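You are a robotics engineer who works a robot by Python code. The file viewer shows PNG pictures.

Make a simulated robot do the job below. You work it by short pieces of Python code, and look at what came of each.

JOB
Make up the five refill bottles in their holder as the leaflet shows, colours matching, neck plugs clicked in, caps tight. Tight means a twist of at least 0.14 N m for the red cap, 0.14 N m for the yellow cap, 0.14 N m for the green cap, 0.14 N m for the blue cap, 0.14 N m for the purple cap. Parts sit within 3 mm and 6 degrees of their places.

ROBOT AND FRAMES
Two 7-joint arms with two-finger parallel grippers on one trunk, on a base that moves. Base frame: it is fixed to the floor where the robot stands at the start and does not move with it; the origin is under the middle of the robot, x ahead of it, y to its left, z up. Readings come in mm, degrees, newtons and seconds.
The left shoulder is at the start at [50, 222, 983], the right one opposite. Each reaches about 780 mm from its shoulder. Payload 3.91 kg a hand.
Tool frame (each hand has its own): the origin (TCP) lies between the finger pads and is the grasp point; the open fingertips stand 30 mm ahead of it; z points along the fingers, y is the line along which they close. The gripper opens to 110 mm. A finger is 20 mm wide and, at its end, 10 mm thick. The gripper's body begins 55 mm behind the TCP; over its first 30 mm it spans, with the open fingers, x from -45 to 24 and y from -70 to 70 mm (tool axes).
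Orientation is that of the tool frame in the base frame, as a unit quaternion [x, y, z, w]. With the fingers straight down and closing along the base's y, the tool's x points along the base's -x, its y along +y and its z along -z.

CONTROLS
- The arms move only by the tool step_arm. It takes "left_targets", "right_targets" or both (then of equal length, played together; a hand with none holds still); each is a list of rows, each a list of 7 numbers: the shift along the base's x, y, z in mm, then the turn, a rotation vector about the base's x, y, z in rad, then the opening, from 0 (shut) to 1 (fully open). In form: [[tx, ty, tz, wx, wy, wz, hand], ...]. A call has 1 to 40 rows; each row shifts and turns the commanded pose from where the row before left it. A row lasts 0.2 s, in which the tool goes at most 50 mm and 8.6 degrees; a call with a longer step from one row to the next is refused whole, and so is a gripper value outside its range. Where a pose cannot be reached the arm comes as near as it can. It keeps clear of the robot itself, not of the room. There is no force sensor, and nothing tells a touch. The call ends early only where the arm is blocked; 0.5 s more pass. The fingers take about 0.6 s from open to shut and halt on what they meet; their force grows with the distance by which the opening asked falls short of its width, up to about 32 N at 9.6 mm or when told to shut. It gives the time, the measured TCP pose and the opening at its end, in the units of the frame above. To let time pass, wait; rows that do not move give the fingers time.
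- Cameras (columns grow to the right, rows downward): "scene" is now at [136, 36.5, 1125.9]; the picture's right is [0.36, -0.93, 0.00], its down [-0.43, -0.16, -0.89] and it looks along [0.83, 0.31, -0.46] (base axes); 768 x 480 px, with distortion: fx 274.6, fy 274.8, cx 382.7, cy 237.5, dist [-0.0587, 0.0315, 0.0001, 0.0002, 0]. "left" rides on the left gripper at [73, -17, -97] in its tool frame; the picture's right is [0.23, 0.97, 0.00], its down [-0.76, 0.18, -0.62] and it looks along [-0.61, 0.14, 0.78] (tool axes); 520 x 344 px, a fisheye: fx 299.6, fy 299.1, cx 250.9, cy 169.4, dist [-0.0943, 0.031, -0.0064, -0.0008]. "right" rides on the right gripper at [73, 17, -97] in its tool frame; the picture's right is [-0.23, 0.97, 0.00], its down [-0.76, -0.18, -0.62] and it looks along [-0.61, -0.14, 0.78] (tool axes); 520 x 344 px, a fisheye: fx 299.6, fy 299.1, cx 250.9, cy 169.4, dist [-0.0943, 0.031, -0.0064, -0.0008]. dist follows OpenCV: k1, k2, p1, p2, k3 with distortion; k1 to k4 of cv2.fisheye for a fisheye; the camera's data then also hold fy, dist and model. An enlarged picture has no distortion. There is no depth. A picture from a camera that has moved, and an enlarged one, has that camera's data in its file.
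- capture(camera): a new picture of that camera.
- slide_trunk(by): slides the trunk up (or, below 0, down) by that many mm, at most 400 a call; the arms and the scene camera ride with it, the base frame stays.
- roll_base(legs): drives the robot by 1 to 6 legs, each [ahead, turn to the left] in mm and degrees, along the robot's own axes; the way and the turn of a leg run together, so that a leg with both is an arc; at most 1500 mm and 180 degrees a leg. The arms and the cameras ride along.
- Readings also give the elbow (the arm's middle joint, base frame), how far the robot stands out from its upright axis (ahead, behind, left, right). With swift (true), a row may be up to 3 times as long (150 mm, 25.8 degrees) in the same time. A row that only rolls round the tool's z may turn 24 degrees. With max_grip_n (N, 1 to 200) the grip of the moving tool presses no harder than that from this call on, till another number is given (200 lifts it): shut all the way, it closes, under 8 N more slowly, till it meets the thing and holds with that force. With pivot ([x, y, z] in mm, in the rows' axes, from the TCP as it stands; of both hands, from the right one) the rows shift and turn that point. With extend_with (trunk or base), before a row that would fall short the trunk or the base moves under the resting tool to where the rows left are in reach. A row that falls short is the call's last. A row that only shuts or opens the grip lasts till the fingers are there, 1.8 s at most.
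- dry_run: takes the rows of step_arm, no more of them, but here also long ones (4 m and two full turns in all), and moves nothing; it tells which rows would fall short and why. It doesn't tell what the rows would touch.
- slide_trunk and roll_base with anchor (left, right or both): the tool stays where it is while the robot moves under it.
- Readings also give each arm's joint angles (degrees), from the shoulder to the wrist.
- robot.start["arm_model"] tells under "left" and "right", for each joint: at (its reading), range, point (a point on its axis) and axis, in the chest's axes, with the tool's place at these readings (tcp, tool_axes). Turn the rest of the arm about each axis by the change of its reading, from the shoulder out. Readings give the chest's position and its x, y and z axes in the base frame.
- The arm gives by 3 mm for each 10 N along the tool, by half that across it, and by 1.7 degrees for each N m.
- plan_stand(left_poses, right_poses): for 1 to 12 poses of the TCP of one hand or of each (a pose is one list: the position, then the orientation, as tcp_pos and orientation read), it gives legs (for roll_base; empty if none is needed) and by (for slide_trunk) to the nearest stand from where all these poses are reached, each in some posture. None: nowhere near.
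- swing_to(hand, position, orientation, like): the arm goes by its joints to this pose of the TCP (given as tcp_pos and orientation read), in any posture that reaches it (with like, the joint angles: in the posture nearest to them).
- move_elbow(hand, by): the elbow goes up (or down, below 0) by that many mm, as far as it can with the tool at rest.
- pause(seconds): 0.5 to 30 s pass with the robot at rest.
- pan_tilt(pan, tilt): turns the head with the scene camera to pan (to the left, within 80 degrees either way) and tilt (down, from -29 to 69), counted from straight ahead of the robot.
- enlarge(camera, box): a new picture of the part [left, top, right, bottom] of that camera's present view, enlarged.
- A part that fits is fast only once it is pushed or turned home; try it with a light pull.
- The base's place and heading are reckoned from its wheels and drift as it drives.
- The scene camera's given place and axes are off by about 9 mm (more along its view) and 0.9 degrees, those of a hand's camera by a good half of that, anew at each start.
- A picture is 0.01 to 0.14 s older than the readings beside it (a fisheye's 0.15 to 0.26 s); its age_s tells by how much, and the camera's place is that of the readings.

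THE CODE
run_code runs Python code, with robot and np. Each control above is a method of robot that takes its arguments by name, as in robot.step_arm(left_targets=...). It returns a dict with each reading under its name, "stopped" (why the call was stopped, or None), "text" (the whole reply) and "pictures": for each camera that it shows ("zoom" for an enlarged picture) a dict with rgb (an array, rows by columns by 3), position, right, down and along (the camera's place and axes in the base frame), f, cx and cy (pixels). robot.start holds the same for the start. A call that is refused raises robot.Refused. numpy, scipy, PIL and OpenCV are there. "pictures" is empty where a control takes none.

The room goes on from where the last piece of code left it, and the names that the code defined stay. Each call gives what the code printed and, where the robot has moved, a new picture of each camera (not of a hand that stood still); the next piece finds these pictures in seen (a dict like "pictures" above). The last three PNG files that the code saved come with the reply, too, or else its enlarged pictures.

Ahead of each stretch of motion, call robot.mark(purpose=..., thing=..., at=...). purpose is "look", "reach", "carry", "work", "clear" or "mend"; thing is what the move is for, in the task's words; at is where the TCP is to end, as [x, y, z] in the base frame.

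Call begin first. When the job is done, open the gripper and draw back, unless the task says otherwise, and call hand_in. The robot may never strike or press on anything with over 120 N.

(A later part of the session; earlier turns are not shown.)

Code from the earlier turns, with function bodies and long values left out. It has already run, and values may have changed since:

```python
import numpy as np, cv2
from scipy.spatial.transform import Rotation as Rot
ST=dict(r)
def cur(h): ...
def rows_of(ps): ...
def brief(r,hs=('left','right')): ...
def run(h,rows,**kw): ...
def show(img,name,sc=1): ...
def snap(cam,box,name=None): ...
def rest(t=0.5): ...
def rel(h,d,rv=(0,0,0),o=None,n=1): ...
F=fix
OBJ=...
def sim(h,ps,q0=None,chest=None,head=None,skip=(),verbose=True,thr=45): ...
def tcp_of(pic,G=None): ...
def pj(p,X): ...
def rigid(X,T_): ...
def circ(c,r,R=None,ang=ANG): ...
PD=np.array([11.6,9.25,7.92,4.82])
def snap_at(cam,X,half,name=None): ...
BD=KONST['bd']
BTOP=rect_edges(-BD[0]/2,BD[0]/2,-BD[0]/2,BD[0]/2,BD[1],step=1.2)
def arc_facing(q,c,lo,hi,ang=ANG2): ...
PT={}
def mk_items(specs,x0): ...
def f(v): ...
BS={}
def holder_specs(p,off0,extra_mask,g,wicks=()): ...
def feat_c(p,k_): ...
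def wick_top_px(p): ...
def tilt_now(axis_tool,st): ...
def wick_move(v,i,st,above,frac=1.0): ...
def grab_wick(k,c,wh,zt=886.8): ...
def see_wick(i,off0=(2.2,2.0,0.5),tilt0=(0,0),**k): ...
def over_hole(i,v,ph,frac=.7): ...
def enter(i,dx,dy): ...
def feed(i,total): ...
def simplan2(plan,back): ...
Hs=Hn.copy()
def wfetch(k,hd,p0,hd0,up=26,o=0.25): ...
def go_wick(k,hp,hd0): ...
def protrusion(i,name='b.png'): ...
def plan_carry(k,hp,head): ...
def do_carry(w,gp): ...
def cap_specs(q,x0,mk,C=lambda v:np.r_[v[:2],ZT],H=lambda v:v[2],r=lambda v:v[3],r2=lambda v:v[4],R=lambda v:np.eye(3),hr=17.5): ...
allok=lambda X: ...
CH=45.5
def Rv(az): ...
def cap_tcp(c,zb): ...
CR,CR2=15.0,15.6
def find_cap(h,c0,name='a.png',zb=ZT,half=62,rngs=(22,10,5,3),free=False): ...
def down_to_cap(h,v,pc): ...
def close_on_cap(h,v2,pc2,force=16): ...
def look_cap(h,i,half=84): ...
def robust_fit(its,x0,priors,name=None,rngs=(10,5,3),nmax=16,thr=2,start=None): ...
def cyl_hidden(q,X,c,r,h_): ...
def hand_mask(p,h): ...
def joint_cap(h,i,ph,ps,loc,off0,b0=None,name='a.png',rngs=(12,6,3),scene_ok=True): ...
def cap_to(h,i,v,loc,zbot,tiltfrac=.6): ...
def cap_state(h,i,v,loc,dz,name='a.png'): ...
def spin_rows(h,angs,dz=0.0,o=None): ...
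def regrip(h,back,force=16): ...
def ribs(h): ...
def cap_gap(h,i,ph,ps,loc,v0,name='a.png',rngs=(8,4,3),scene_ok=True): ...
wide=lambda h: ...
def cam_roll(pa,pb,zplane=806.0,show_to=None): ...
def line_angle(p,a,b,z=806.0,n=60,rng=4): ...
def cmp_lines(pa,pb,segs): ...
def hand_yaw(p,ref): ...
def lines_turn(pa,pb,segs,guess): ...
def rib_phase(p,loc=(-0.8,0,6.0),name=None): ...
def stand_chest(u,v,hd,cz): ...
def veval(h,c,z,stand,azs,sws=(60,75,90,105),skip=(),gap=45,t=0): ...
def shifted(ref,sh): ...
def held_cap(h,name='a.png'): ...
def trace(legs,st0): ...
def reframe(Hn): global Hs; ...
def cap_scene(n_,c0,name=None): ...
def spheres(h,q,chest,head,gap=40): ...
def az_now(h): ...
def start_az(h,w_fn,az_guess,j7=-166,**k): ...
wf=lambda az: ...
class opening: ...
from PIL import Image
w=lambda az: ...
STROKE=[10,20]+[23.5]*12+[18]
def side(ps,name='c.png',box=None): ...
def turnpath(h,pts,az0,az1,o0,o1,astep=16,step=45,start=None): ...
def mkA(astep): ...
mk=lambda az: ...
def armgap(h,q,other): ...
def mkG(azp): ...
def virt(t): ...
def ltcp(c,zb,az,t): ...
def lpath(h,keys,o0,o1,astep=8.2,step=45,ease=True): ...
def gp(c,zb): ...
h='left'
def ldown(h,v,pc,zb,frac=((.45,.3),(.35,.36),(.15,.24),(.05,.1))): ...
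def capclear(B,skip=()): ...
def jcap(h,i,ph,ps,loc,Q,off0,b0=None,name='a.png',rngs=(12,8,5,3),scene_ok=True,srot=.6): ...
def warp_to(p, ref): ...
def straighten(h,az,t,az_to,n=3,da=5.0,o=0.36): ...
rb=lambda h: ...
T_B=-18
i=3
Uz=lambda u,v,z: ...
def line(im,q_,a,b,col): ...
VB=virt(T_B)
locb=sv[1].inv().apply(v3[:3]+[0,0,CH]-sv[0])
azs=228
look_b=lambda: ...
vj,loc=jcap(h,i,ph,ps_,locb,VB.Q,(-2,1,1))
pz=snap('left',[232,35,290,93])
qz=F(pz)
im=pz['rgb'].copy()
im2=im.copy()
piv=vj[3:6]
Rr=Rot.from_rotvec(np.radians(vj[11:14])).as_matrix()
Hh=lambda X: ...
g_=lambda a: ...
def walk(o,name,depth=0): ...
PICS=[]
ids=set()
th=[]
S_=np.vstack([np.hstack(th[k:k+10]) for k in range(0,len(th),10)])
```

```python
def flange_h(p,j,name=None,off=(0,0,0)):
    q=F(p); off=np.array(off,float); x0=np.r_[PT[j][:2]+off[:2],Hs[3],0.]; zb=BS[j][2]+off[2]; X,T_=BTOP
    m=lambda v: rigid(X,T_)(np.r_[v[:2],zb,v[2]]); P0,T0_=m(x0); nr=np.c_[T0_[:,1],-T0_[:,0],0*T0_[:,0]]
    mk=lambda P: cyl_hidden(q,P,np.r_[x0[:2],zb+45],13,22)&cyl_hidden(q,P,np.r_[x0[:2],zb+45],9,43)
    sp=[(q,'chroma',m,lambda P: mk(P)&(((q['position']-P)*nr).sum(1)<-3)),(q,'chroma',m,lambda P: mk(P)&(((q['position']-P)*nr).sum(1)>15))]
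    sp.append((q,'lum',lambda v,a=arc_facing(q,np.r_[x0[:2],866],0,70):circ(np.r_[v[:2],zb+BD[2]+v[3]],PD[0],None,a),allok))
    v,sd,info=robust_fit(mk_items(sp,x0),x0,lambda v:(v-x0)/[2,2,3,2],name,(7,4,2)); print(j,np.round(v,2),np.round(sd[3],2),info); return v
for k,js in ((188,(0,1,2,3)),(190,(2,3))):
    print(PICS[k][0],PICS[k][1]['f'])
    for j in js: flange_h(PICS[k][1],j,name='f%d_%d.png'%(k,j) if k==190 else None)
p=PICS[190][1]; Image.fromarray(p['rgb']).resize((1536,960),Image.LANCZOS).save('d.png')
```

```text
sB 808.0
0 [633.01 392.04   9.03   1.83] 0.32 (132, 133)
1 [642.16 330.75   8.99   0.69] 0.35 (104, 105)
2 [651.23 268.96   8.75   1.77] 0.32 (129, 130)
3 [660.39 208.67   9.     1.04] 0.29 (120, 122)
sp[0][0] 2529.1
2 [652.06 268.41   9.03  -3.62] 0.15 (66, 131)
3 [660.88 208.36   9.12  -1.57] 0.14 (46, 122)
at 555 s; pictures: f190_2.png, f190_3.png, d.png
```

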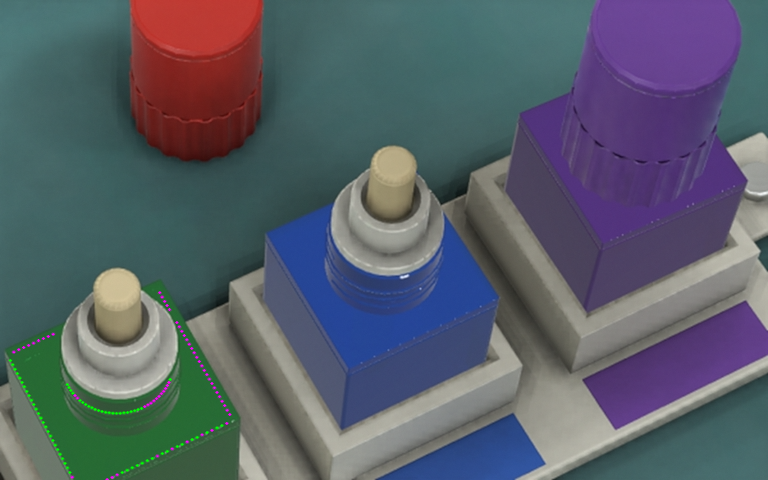

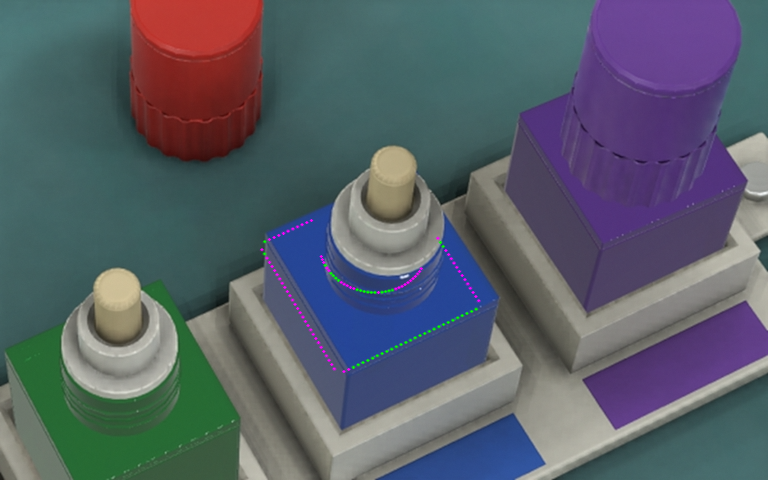

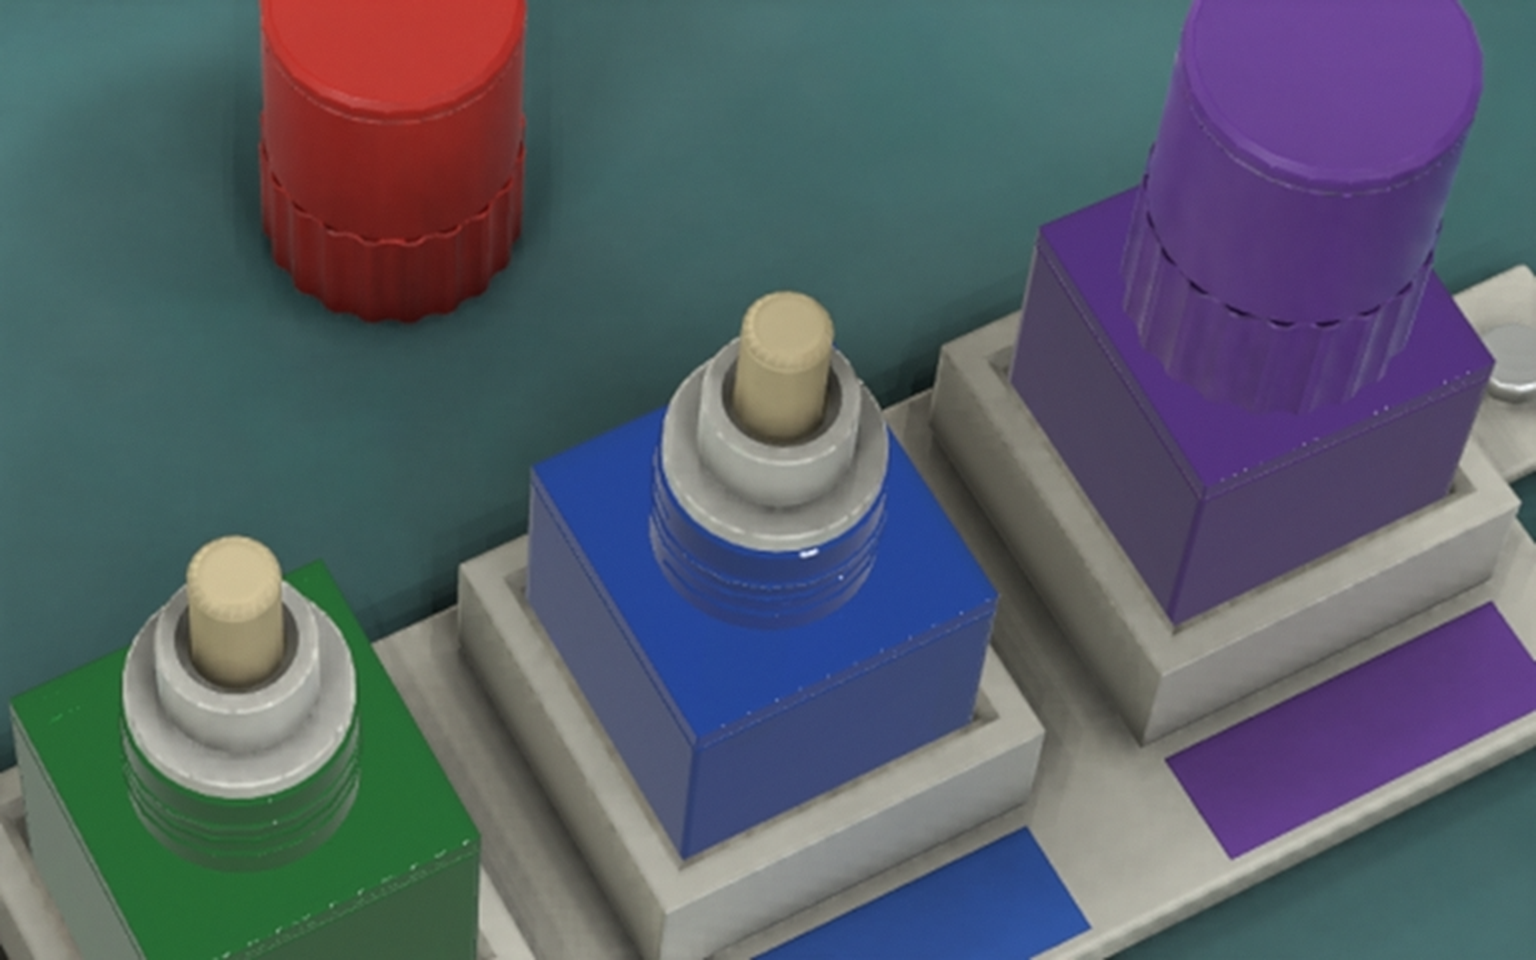

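```python
d=np.array([3.2,2.5,-25.7]); rv=-np.radians([0.65,0.15,0]); arm=cur(h)[0]-(cur(h)[0]+(cur(h)[1]*VB.Q).apply(locb+[0,0,CH])); d=d+Rot.from_rotvec(rv).apply(arm)-arm; print(d)
run(h,rel(h,d*[.7,.7,.3],rv*.7)+rel(h,d*[.3,.3,.45],rv*.3)+rel(h,d*[0,0,.25])); rest()
ph,ps_=look_b(); st=tcp_of(ph); off=st[0]+(st[1]*VB.Q).apply(locb+[0,0,CH])-np.r_[vj[:2],872.7]; print(off)
vk,loc=jcap(h,i,ph,ps_,locb,VB.Q,off,b0=vj[:3],rngs=(9,5,3))
vk_,_=jfix(h,i,ph,ps_,locb,VB.Q,off,b0=vj[:3],rngs=(9,5,3),name='b.png')
```

```text
[  3.06   3.09 -25.67]
left [656.1, 206.0, 925.9] [-0.402, 0.903, 0.06, 0.142] gap 29.7 q [82.7, -2.9, -101.6, 90.8, 76.7, -95.7, 162.0] elb [711.0, 431.6, 1163.7]
t 556.0 chest [327.1, 361.3, 1206.0] stopped None
[-1.68  0.47  1.02]
bottle [660.11 208.79   8.63] cap [659.56 209.18 873.33] tilt [0.26 0.02] off [-1.22 -0.75  0.76] rot [-0.51 -0.09  0.01] in tool [-4.14 -0.69  6.52] (298, 314) sd [0.12 0.14 0.22 0.46 0.23]
to axis [ 0.55 -0.39] above shoulder 21.96
bottle [660.12 208.78   8.64] cap [659.72 210.25 873.21] tilt [0.17 0.2 ] off [-1.2  -0.67  0.68] rot [-0.54 -0.08 -0.  ] in tool [-5.26 -0.11  6.71] (213, 218) sd [0.16 0.22 0.28 0.19 0.19]
to axis [ 0.4  -1.47] above shoulder 21.84
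at 556 s; pictures: scene, left, a.png, b.png
```

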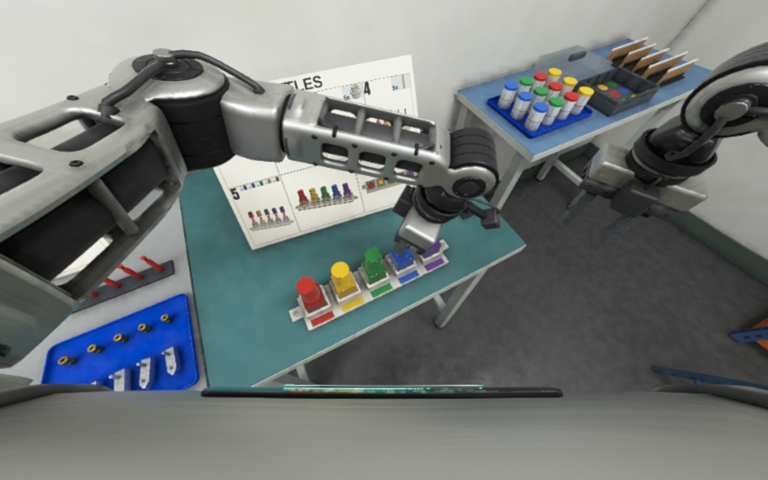

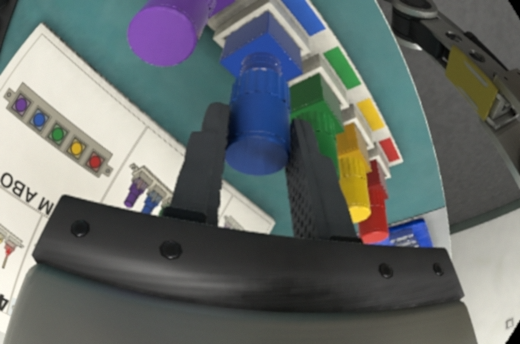

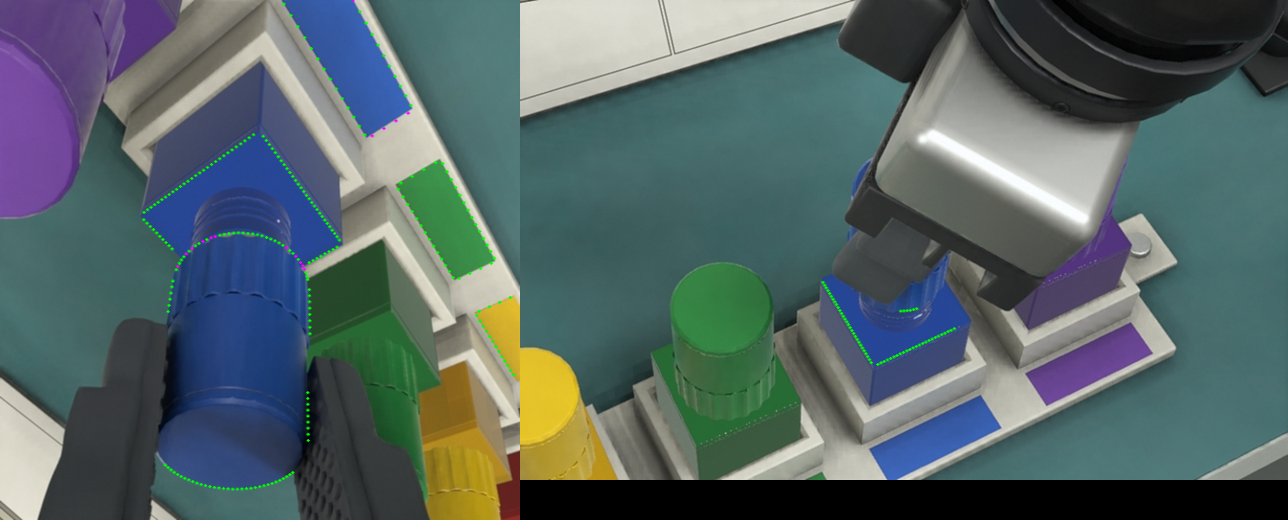

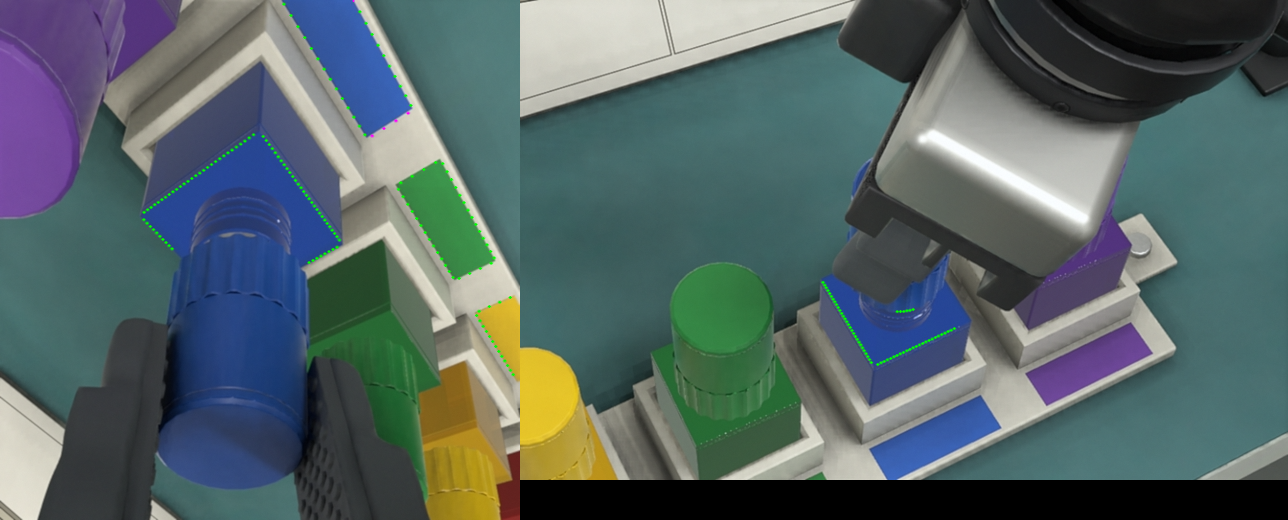

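```python
z0=cur(h)[0][2]
run(h,rel(h,(0.5,-0.9,-1.0))+rel(h,(0,0,-3))+rel(h,(0,0,-4))+rel(h,(0,0,-3.2))+rel(h,(0,0,-1.8))); rest(); brief(ST,(h,)); print('went down',z0-cur(h)[0][2])
ph,ps_=look_b(); st=tcp_of(ph); off=st[0]+(st[1]*VB.Q).apply(locb+[0,0,CH])-np.r_[vk[:2],vk[5]-(z0-cur(h)[0][2])]; print(off)
vk2,loc=jcap(h,i,ph,ps_,locb,VB.Q,off,b0=vk[:3],rngs=(9,5,3))
```

```text
left [655.9, 205.8, 914.9] [-0.402, 0.903, 0.059, 0.141] gap 29.7 q [82.2, -3.2, -103.3, 90.0, 76.2, -93.9, 161.9] elb [710.1, 430.1, 1159.9]
t 557.7 chest [326.4, 361.0, 1206.3] stopped None
left [655.9, 205.7, 914.9] [-0.402, 0.903, 0.06, 0.142] gap 29.7 q [82.2, -3.3, -103.3, 89.9, 76.2, -94.0, 161.9] elb [710.1, 430.1, 1159.9]
t 558.2 chest [326.5, 360.9, 1206.2] stopped None
went down 10.899999999999977
[-0.78  1.54  1.6 ]
bottle [661.25 209.35   8.94] cap [660.67 208.79 862.1 ] tilt [ 0.09 -0.02] off [-1.36  1.08  2.03] rot [-0.83 -0.09 -0.03] in tool [-4.53 -0.64  6.81] (276, 294) sd [0.12 0.15 0.23 0.51 0.24]
to axis [0.58 0.56] above shoulder 10.72
at 558 s; pictures: scene, left, a.png
```

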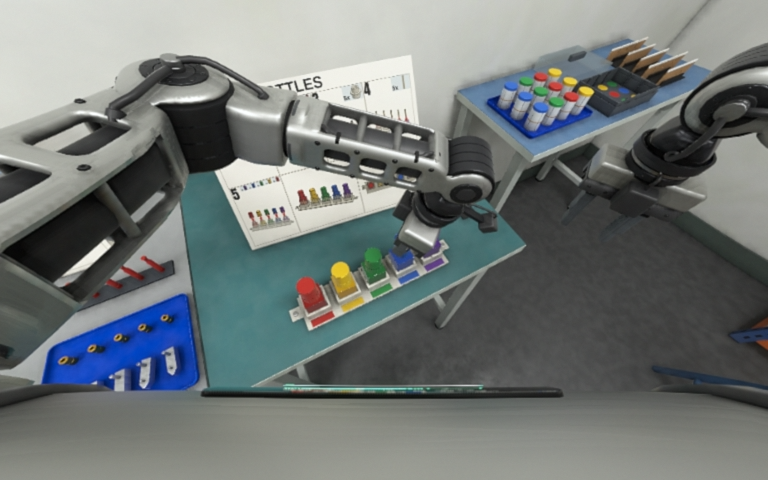

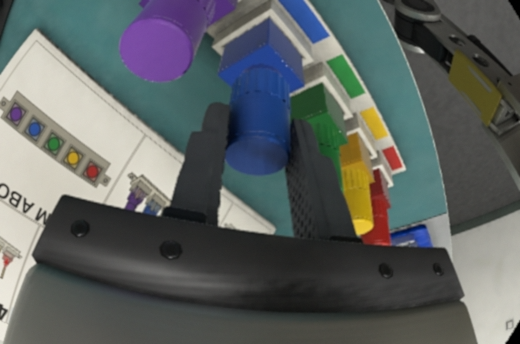

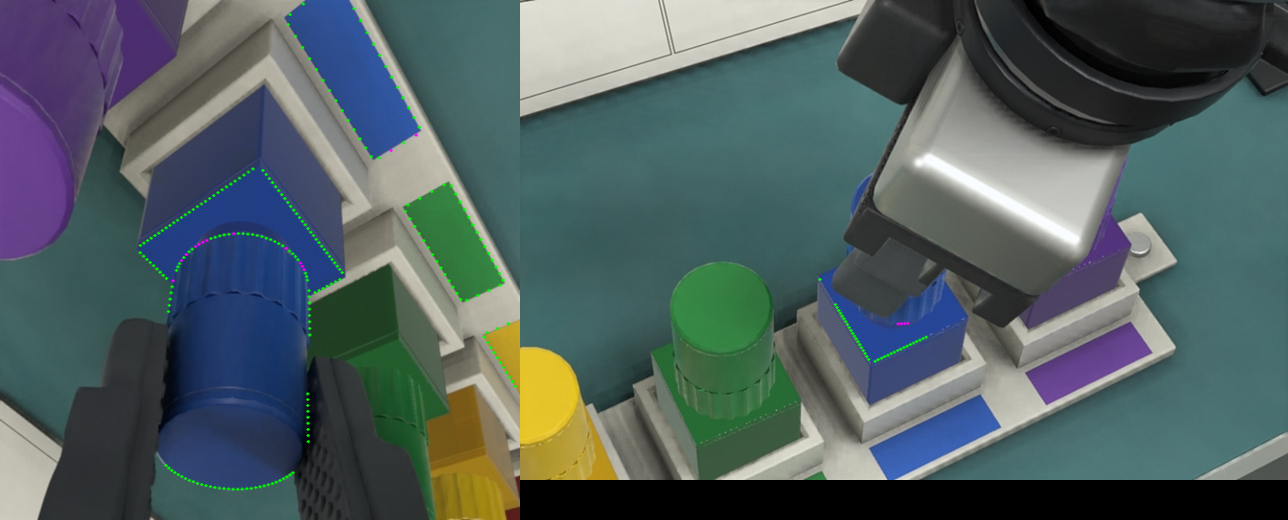

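```python
s1=cur(h)[0]+cur(h)[1].apply([0,0,19.])
C=lpath(h,[(s1,azs,T_B),(s1+[0,0,-1.5],azs-160,T_B)],0,0,astep=8.4); q2,mg,wo,err=sim(h,[(a[0],a[1],.26) for a in C],skip=('sock3',),thr=60)
t=robot.dry_run(left_targets=rows_of(C))['text']; print(t); assert 'every row' in t
robot.mark(purpose='work',thing='blue cap',at=[float(s1[0]),float(s1[1]),904.0])
r=run(h,rows_of(C)); rest()
ph,ps_=look_b(); st=tcp_of(ph); off=st[0]+(st[1]*VB.Q).apply(locb+[0,0,CH])-np.r_[vk2[:2],vk2[5]-1.4]; print(off)
vk3,loc=jcap(h,i,ph,ps_,locb,VB.Q,off,b0=vk2[:3],rngs=(9,5,3))
```

```text
rows 21 end q [  94.   16. -117.  105.   90.  -46.   -6.] swiv 70 margins [75. 20. 29. 32. 74. 21. 12.] err 0.0 {'sock2': (10, 5), 'sock4': (15, 4)}
every row is in reach
left [662.5, 215.0, 913.8] [0.82, 0.551, -0.13, 0.086] gap 29.7 q [93.9, 16.1, -115.6, 104.5, 90.0, -47.6, -6.9] elb [741.7, 523.2, 1216.5]
t 562.7 chest [326.2, 360.7, 1203.9] stopped None
[0.04 1.89 1.31]
bottle [661.45 209.19   9.34] cap [661.81 209.94 861.4 ] tilt [-0.08  0.59] off [-0.89  1.06  0.99] rot [-1.   -0.04 -0.48] in tool [-5.24  0.06  6.51] (200, 214) sd [0.1  0.19 0.34 0.51 0.31]
to axis [-0.37 -0.75] above shoulder 10.02
at 563 s; pictures: scene, left, a.png
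```

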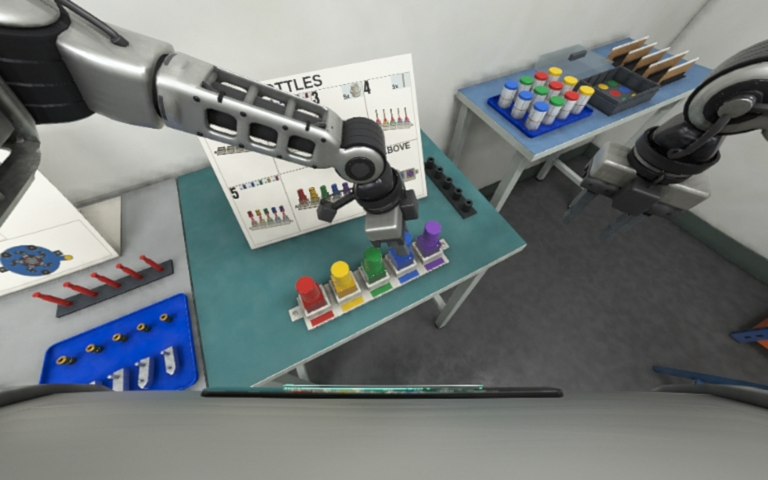

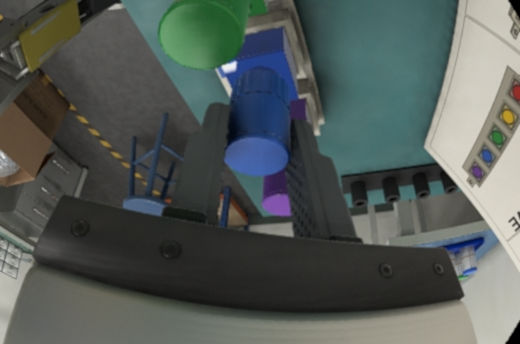

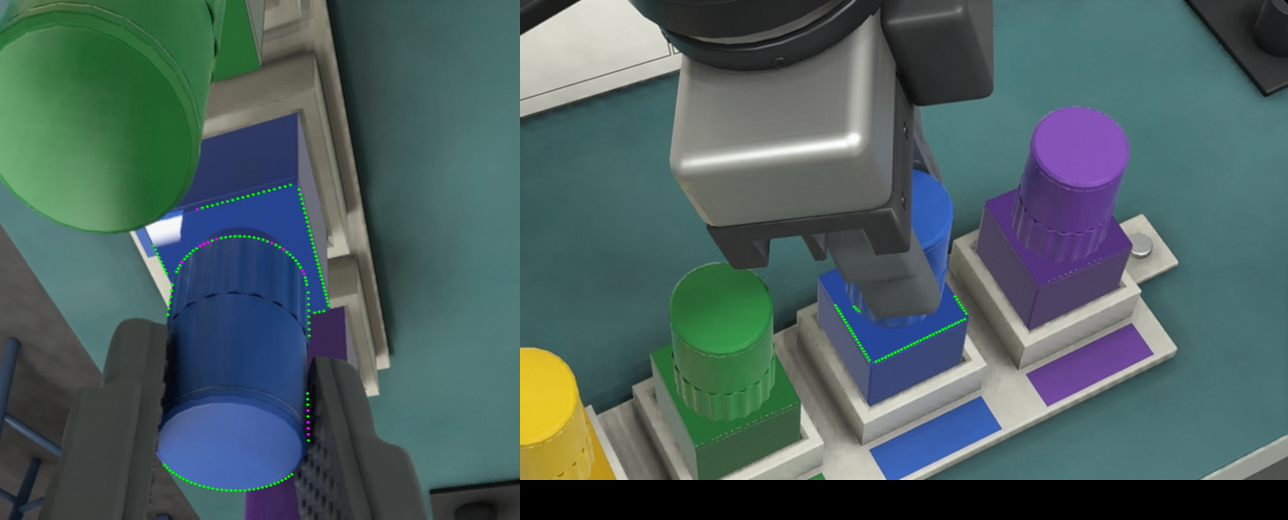

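```python
def mkS(azt):
    P=straighten(h,azs-160,T_B,azt,n=3,da=5.0); P=[(P[0][0],cur(h)[1],.36)]+[(a[0]+[0,0,1.0],a[1],a[2]) for a in P[1:]]; return P
azt=235
for k in range(2):
    q3,mg,wo,err=sim(h,mkS(azt),skip=('sock3',),thr=30); azt+=165-q3[6]
P=mkS(azt); print(azt,np.degrees(np.linalg.norm(np.array(rows_of(P))[:,3:6],axis=1))); t=robot.dry_run(left_targets=rows_of(P))['text']; print(t); assert 'every row' in t
r=run(h,rel(h,(0,0,0),o=0.36)+rows_of(P)); rest()
v,pc=find_cap(h,np.r_[vk3[:2]+vk3[8:10]],zb=861,free=True,half=76,rngs=(12,7,4,3))
```

```text
rows 11 end q [ 104.   -0. -123.   97.  102.  -56.  163.] swiv 57 margins [66. 23. 24. 40. 62. 52.  9.] err 0.0 {'sock2': (5, 8), 'sock4': (10, 8)}
rows 11 end q [ 104.   -0. -123.   97.  102.  -56.  165.] swiv 57 margins [66. 23. 24. 40. 62. 52.  7.] err 0.0 {'sock2': (5, 8), 'sock4': (10, 8)}
237.28538200946917 [ 7.9   7.81  7.81 14.   21.38 21.38 21.38 21.38 21.38 21.38 12.  ]
every row is in reach
left [660.7, 211.9, 912.0] [-0.481, 0.877, -0.002, -0.004] gap 39.8 q [103.7, -0.6, -124.7, 96.8, 102.2, -54.3, 165.0] elb [713.5, 443.8, 1265.5]
t 566.5 chest [327.2, 361.9, 1206.2] stopped None
cap [658.26 208.51 862.97  15.    15.63] n=127 inl=97 rms=0.56 in tool [ 3.39 -1.39  6.1 ]
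at 567 s; pictures: scene, left, a.png
```

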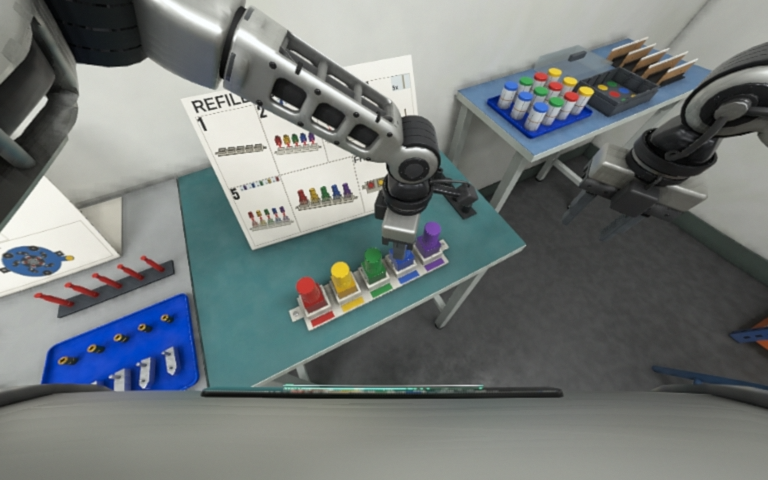

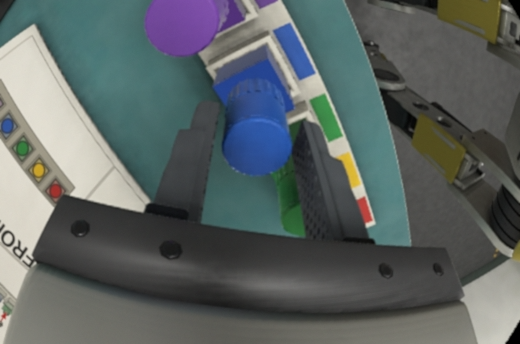

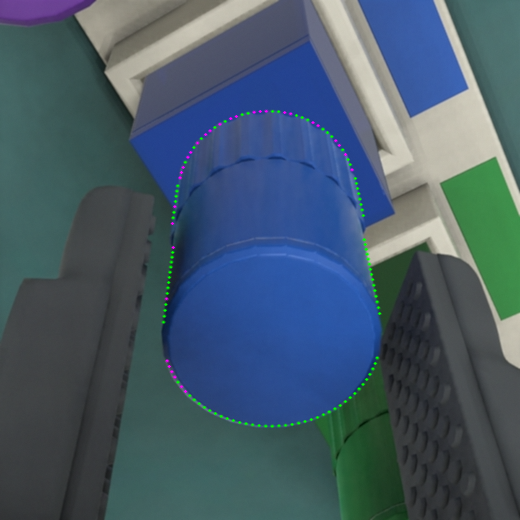

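```python
st=tcp_of(pc); e=st[1].apply([3.5,-1.35,0]); print(e)
r=run(h,rel(h,e)+rel(h,(0,0,0),o=0.0),max_grip_n=24)
g=np.r_[vk3[:3],9.5]
for k,gg in ((1,6.6),(2,3.8)):
    if k>1: r=regrip(h,330,force=24)
    assert abs(r['left_finger_gap']-29.2)<1.2 and not r['stopped']
    r=run(h,spin_rows(h,STROKE,dz=-3.3 if k==1 else -3.0)); rest()
    assert not r['stopped']
    ph,ps_=look_cap(h,i)
    g=cap_gap(h,i,ph,ps_,np.array([0,0,6.0]),np.r_[g[:3],gg],name='b%d.png'%k)
    assert abs(g[3]-gg)<1.5
```

```text
[-0.75 -3.68  0.02]
left [659.7, 207.9, 912.0] [-0.481, 0.877, -0.002, -0.004] gap 29.4 q [103.4, -1.3, -124.3, 95.9, 102.4, -54.6, 165.0] elb [712.9, 441.3, 1264.4]
t 567.9 chest [327.1, 361.8, 1206.2] stopped None
left [659.1, 207.9, 910.3] [-0.691, 0.723, 0.0, 0.001] gap 29.4 q [95.3, 3.4, -114.6, 96.0, 93.0, -65.5, -163.3] elb [726.2, 463.5, 1219.3]
t 571.3 chest [326.2, 361.1, 1200.1] stopped None
bottle [660.05 209.15] yaw rel -0.74 lift 0.83 GAP 6.85 +- 0.18 tilt [0.3  0.26] (186, 220)
left [660.4, 207.8, 908.4] [-0.483, 0.876, -0.001, -0.003] gap 29.4 q [105.8, -2.7, -126.4, 96.1, 105.3, -52.3, 164.6] elb [709.4, 435.0, 1272.6]
t 576.6 chest [326.1, 361.0, 1200.3] stopped None
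left [659.0, 206.0, 907.2] [-0.691, 0.723, -0.002, 0.001] gap 29.4 q [95.3, 3.5, -114.5, 96.3, 92.6, -65.5, -162.8] elb [726.9, 462.4, 1216.6]
t 580.0 chest [326.9, 361.5, 1196.2] stopped None
bottle [659.64 209.22] yaw rel -0.1 lift 1.57 GAP 4.0 +- 0.16 tilt [0.68 0.35] (171, 203)
at 581 s; pictures: scene, left, b1.png, b2.png
```

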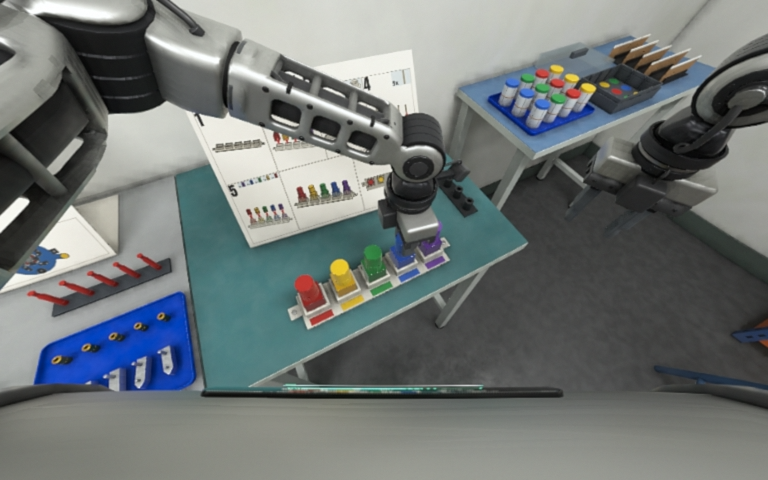

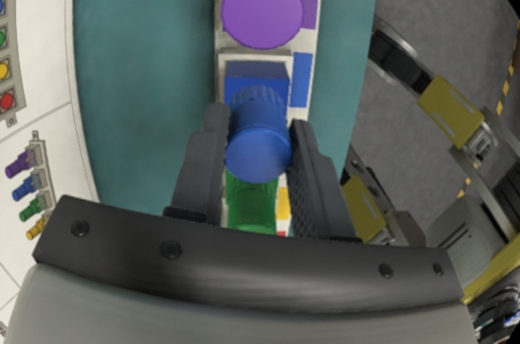

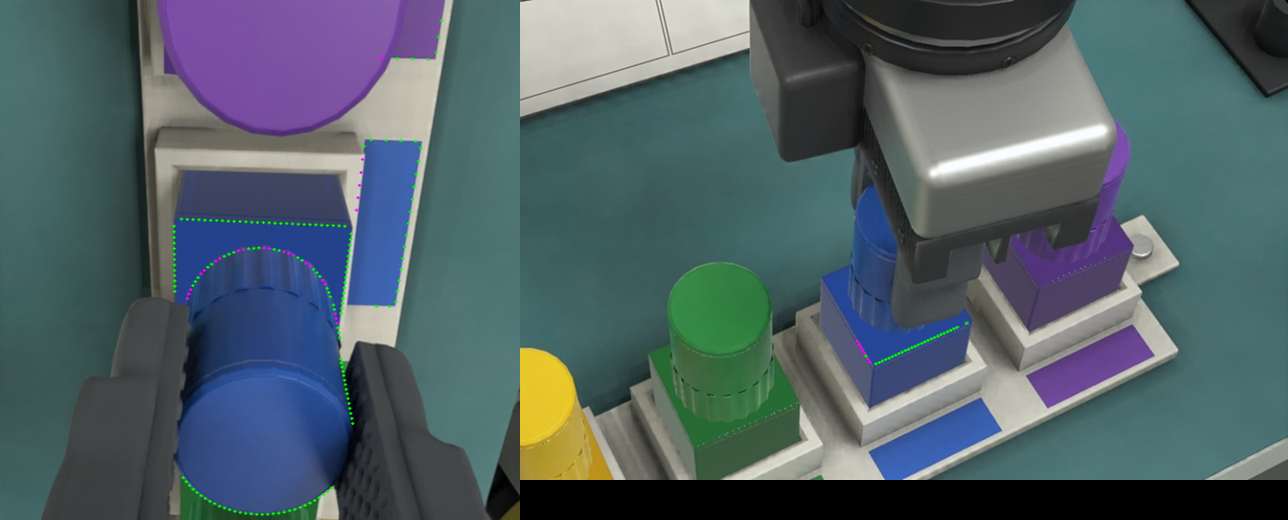

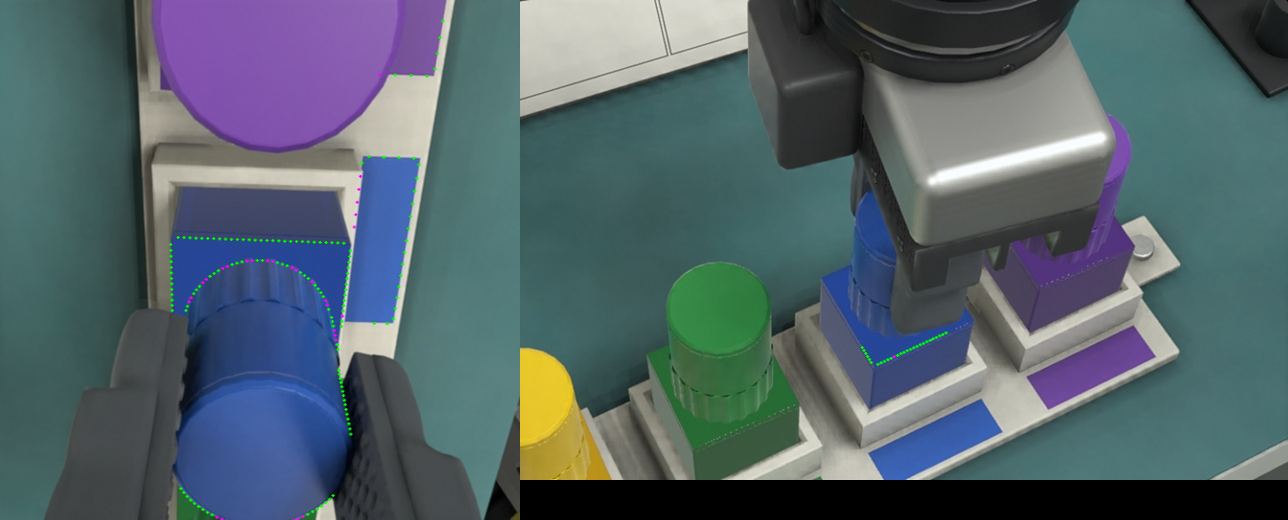

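```python
r=regrip(h,333,force=24)
assert abs(r['left_finger_gap']-29.2)<1.2 and not r['stopped']
rest(); pa=rb(h)
r=run(h,spin_rows(h,[10,20]+[23.5]*11+[19,13,8.5],dz=-3.2)); rest(); pb=rb(h); a1=az_now(h)
ph,ps_=look_cap(h,i)
g=cap_gap(h,i,ph,ps_,np.array([0,0,6.0]),np.r_[g[:3],1.2],name='b.png')
r=run(h,spin_rows(h,[4.5,4.5])); rest(); pc_=rb(h); print(a1,az_now(h))
side([pa,pb,pc_])
for p in (pb,pc_): print(rib_phase(p,loc=(0,0,6.0)))
```

```text
left [660.3, 207.5, 906.2] [-0.505, 0.863, -0.001, -0.002] gap 29.4 q [104.9, -2.2, -125.7, 95.9, 104.2, -53.2, 167.7] elb [709.9, 439.0, 1262.7]
t 585.4 chest [326.6, 360.1, 1198.4] stopped None
left [659.6, 209.1, 904.2] [0.717, -0.697, 0.003, 0.003] gap 29.4 q [94.9, 3.7, -115.0, 96.1, 92.3, -64.6, -159.0] elb [726.6, 465.0, 1217.6]
t 589.5 chest [327.1, 360.2, 1198.7] stopped None
bottle [660.14 209.36] yaw rel -1.86 lift 0.82 GAP 1.51 +- 0.14 tilt [0.71 0.27] (173, 199)
left [659.5, 209.1, 904.0] [-0.666, 0.746, -0.004, -0.005] gap 29.1 q [94.5, 3.9, -114.6, 96.1, 92.0, -64.9, -167.2] elb [727.6, 464.2, 1211.2]
t 590.7 chest [326.9, 360.1, 1198.7] stopped None
271.6207352288715 263.26731602487666
(20, np.float64(0.72), np.float64(15.26), array([658.68, 208.4 , 854.51,   6.9 ]), (124, 148))
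(20, np.float64(0.63), np.float64(15.23), array([658.51, 208.64, 854.55,   6.92]), (122, 147))
at 591 s; pictures: scene, left, b.png, c.png
```

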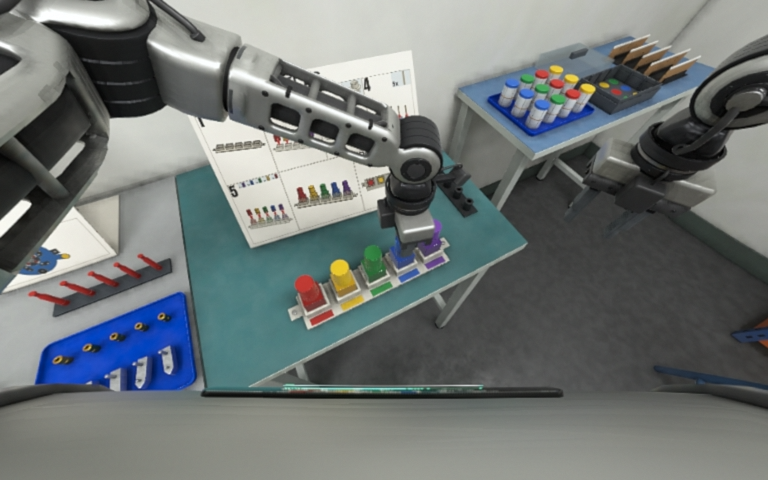

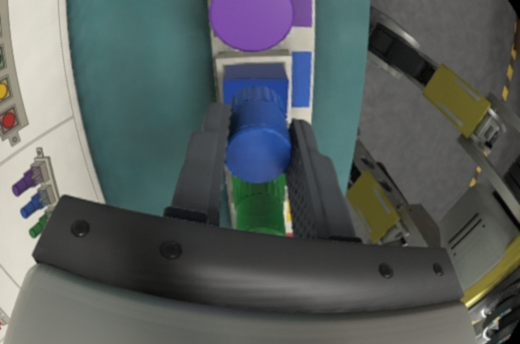

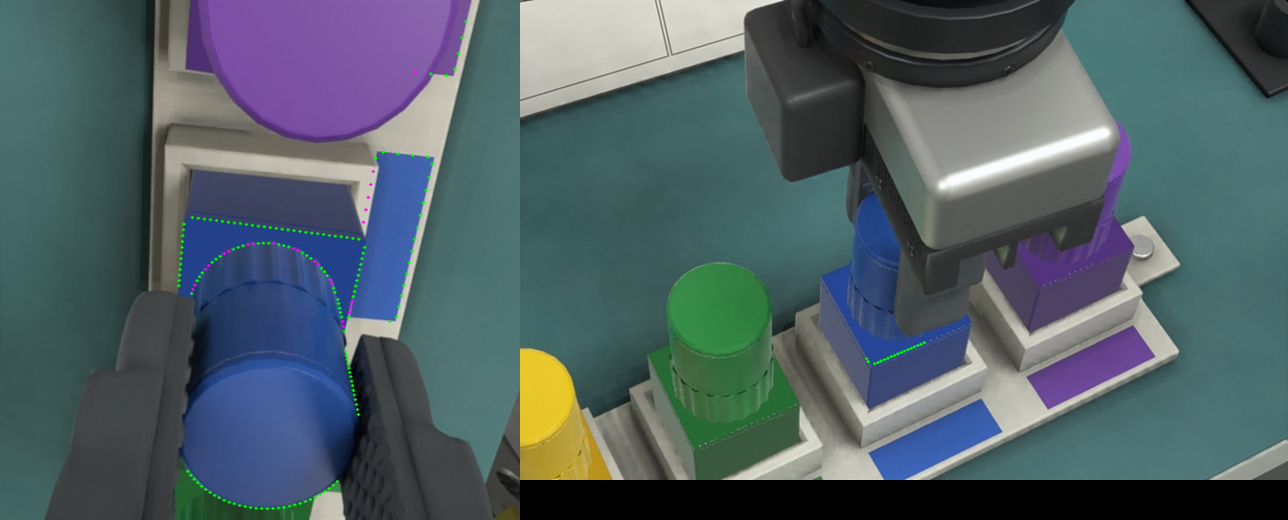

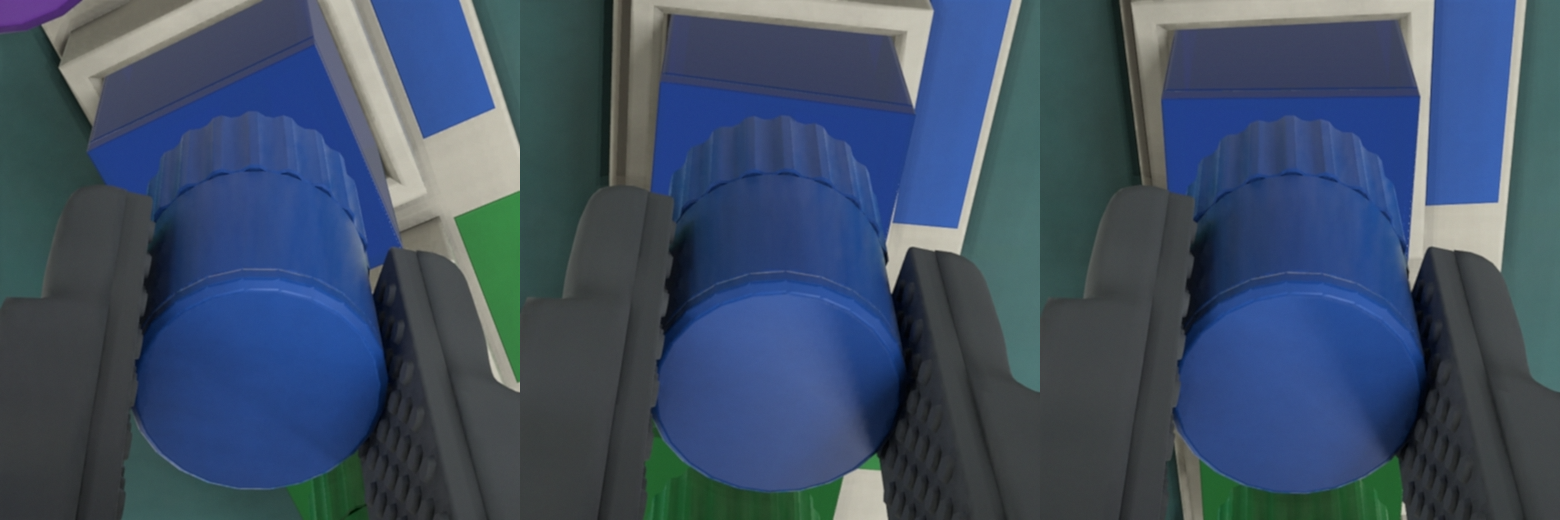

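```python
OBJ['sock3'][2:]=[16,898]
p_,R_=cur(h); s=p_+R_.apply([0,0,19.]); a0=az_now(h)
K=[(s,a0,0),(s+[0,0,40],a0+6,0),(s+[4,50,78],a0+16,0),(np.array([700,560,985.]),a0+60,0)]
A=lpath(h,K,.38,.38); A[0]=(p_,R_,.38); q,mg,wo,err=sim(h,A,skip=('sock3',),thr=80)
rows=rows_of(A)
for k,x in enumerate(rows): x[6]=0.38 if k<4 else 0.6
print(np.round([a[0] for a in A])); t=robot.dry_run(left_targets=rows)['text']; print(t)
if 'every row' in t and mg.min()>2 and min(v[0] for v in wo.values())>8:
    robot.mark(purpose='clear',thing='blue cap',at=[float(x) for x in A[-1][0]])
    r=run(h,rel(h,(0,0,0),o=0.38)+rows); rest()
    pF=snap_at('scene',PT[2]+[0,0,-30],62,'a.png')
```

```text
rows 11 end q [ 123.   85. -125.  136.   90.  -86. -148.] swiv 86 margins [47. 28. 22.  7. 65. 29.  6.] err 0.0 {'sock0': (71, 6), 'sock1': (63, 4), 'sock2': (32, 0), 'sock4': (35, 0)}
[[ 660.  209.  904.]
 [ 659.  209.  925.]
 [ 660.  216.  958.]
 [ 663.  257.  982.]
 [ 667.  294.  988.]
 [ 671.  333.  993.]
 [ 675.  373.  997.]
 [ 680.  415. 1000.]
 [ 686.  459. 1002.]
 [ 692.  505. 1003.]
 [ 698.  543. 1004.]
 [ 700.  560. 1004.]]
every row is in reach
left [699.0, 559.1, 1003.7] [0.946, -0.324, -0.004, 0.0] gap 66.1 q [119.9, 84.2, -122.9, 136.3, 89.9, -86.1, -148.0] elb [580.6, 820.3, 1216.8]
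t 594.3 chest [326.1, 360.7, 1200.6] stopped None
at 595 s; pictures: scene, left, a.png
```

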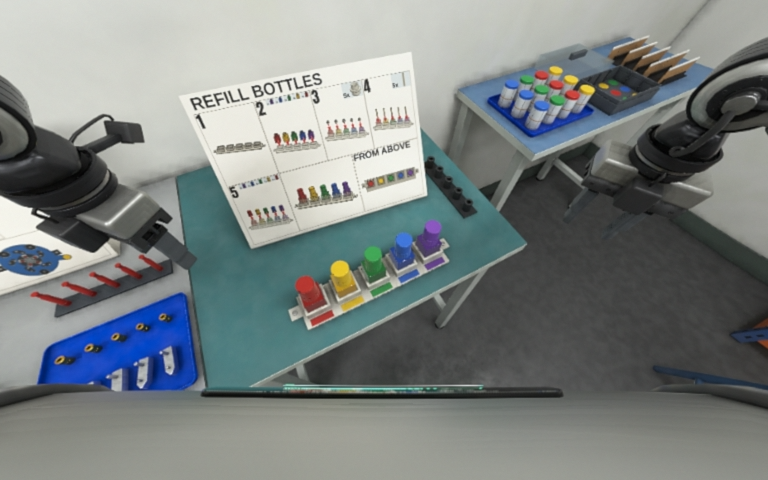

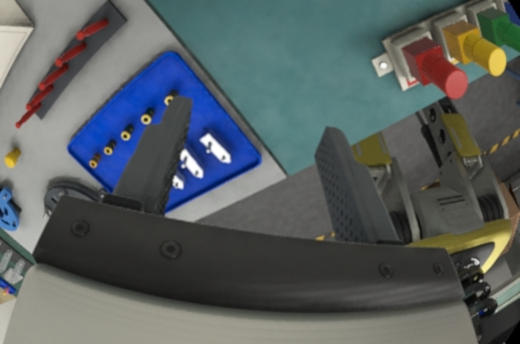

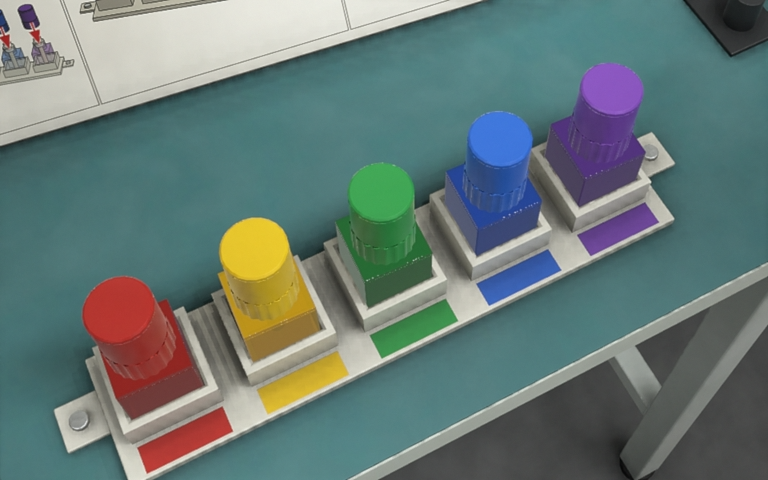

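```python
def final_fit(j):
    p=snap_at('scene',PT[j]+[0,0,-25],24); q=F(p); zb=BS[j][2]; X,T_=BTOP
    x0=np.r_[PT[j][:2],Hs[3]-1.5,1.2,0,0]
    C=lambda v:np.r_[v[:2],zb+BD[1]+v[3]]
    sp=cap_specs(q,x0,allok,C=C,H=lambda v:CH,r=lambda v:CR,r2=lambda v:CR2)
    m=lambda v: rigid(X,T_)(np.r_[v[:2],zb,v[2]]); P0,T0_=m(x0); nr=np.c_[T0_[:,1],-T0_[:,0],0*T0_[:,0]]
    mk=lambda P: cyl_hidden(q,P,C(x0)-[0,0,1.5],17,CH+3)
    sp+=[(q,'chroma',m,lambda P: mk(P)&(((q['position']-P)*nr).sum(1)<-3)),(q,'chroma',m,lambda P: mk(P)&(((q['position']-P)*nr).sum(1)>15))]
    v,sd,info=robust_fit(mk_items(sp,x0),x0,lambda v:(v-x0)/[3,3,4,3,1,1],'g%d.png'%j,(14,8,4,3))
    print(j,'off socket centre',np.round(v[:2]-np.array(OBJ['sock%d'%j][:2]),1),'turn',round(v[2]-Hs[3],1),'cap gap',round(v[3],2),'+-',round(sd[3],2),info)
for j in range(5): final_fit(j)
ims=[np.array(Image.open('g%d.png'%j))[:,190:580,:3] for j in range(5)]
Image.fromarray(np.hstack(ims)).resize((1600,394),Image.LANCZOS).save('c.png')
pL=snap('scene',[170,40,440,260],'d.png')
r=robot.capture(camera='scene'); Image.fromarray(r['pictures']['scene']['rgb']).resize((1536,960),Image.LANCZOS).save('s.png')
```

```text
0 off socket centre [-0.3  1.2] turn -1.7 cap gap 1.38 +- 0.08 (170, 204)
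1 off socket centre [0.  1.2] turn -1.7 cap gap 1.08 +- 0.09 (120, 175)
2 off socket centre [-0.2  0.9] turn -1.9 cap gap 0.78 +- 0.09 (162, 204)
3 off socket centre [-0.3  0.9] turn -2.1 cap gap 1.03 +- 0.08 (174, 205)
4 off socket centre [-0.3  0.7] turn -2.1 cap gap 1.26 +- 0.07 (175, 204)
at 595 s; pictures: c.png, d.png, s.png
```

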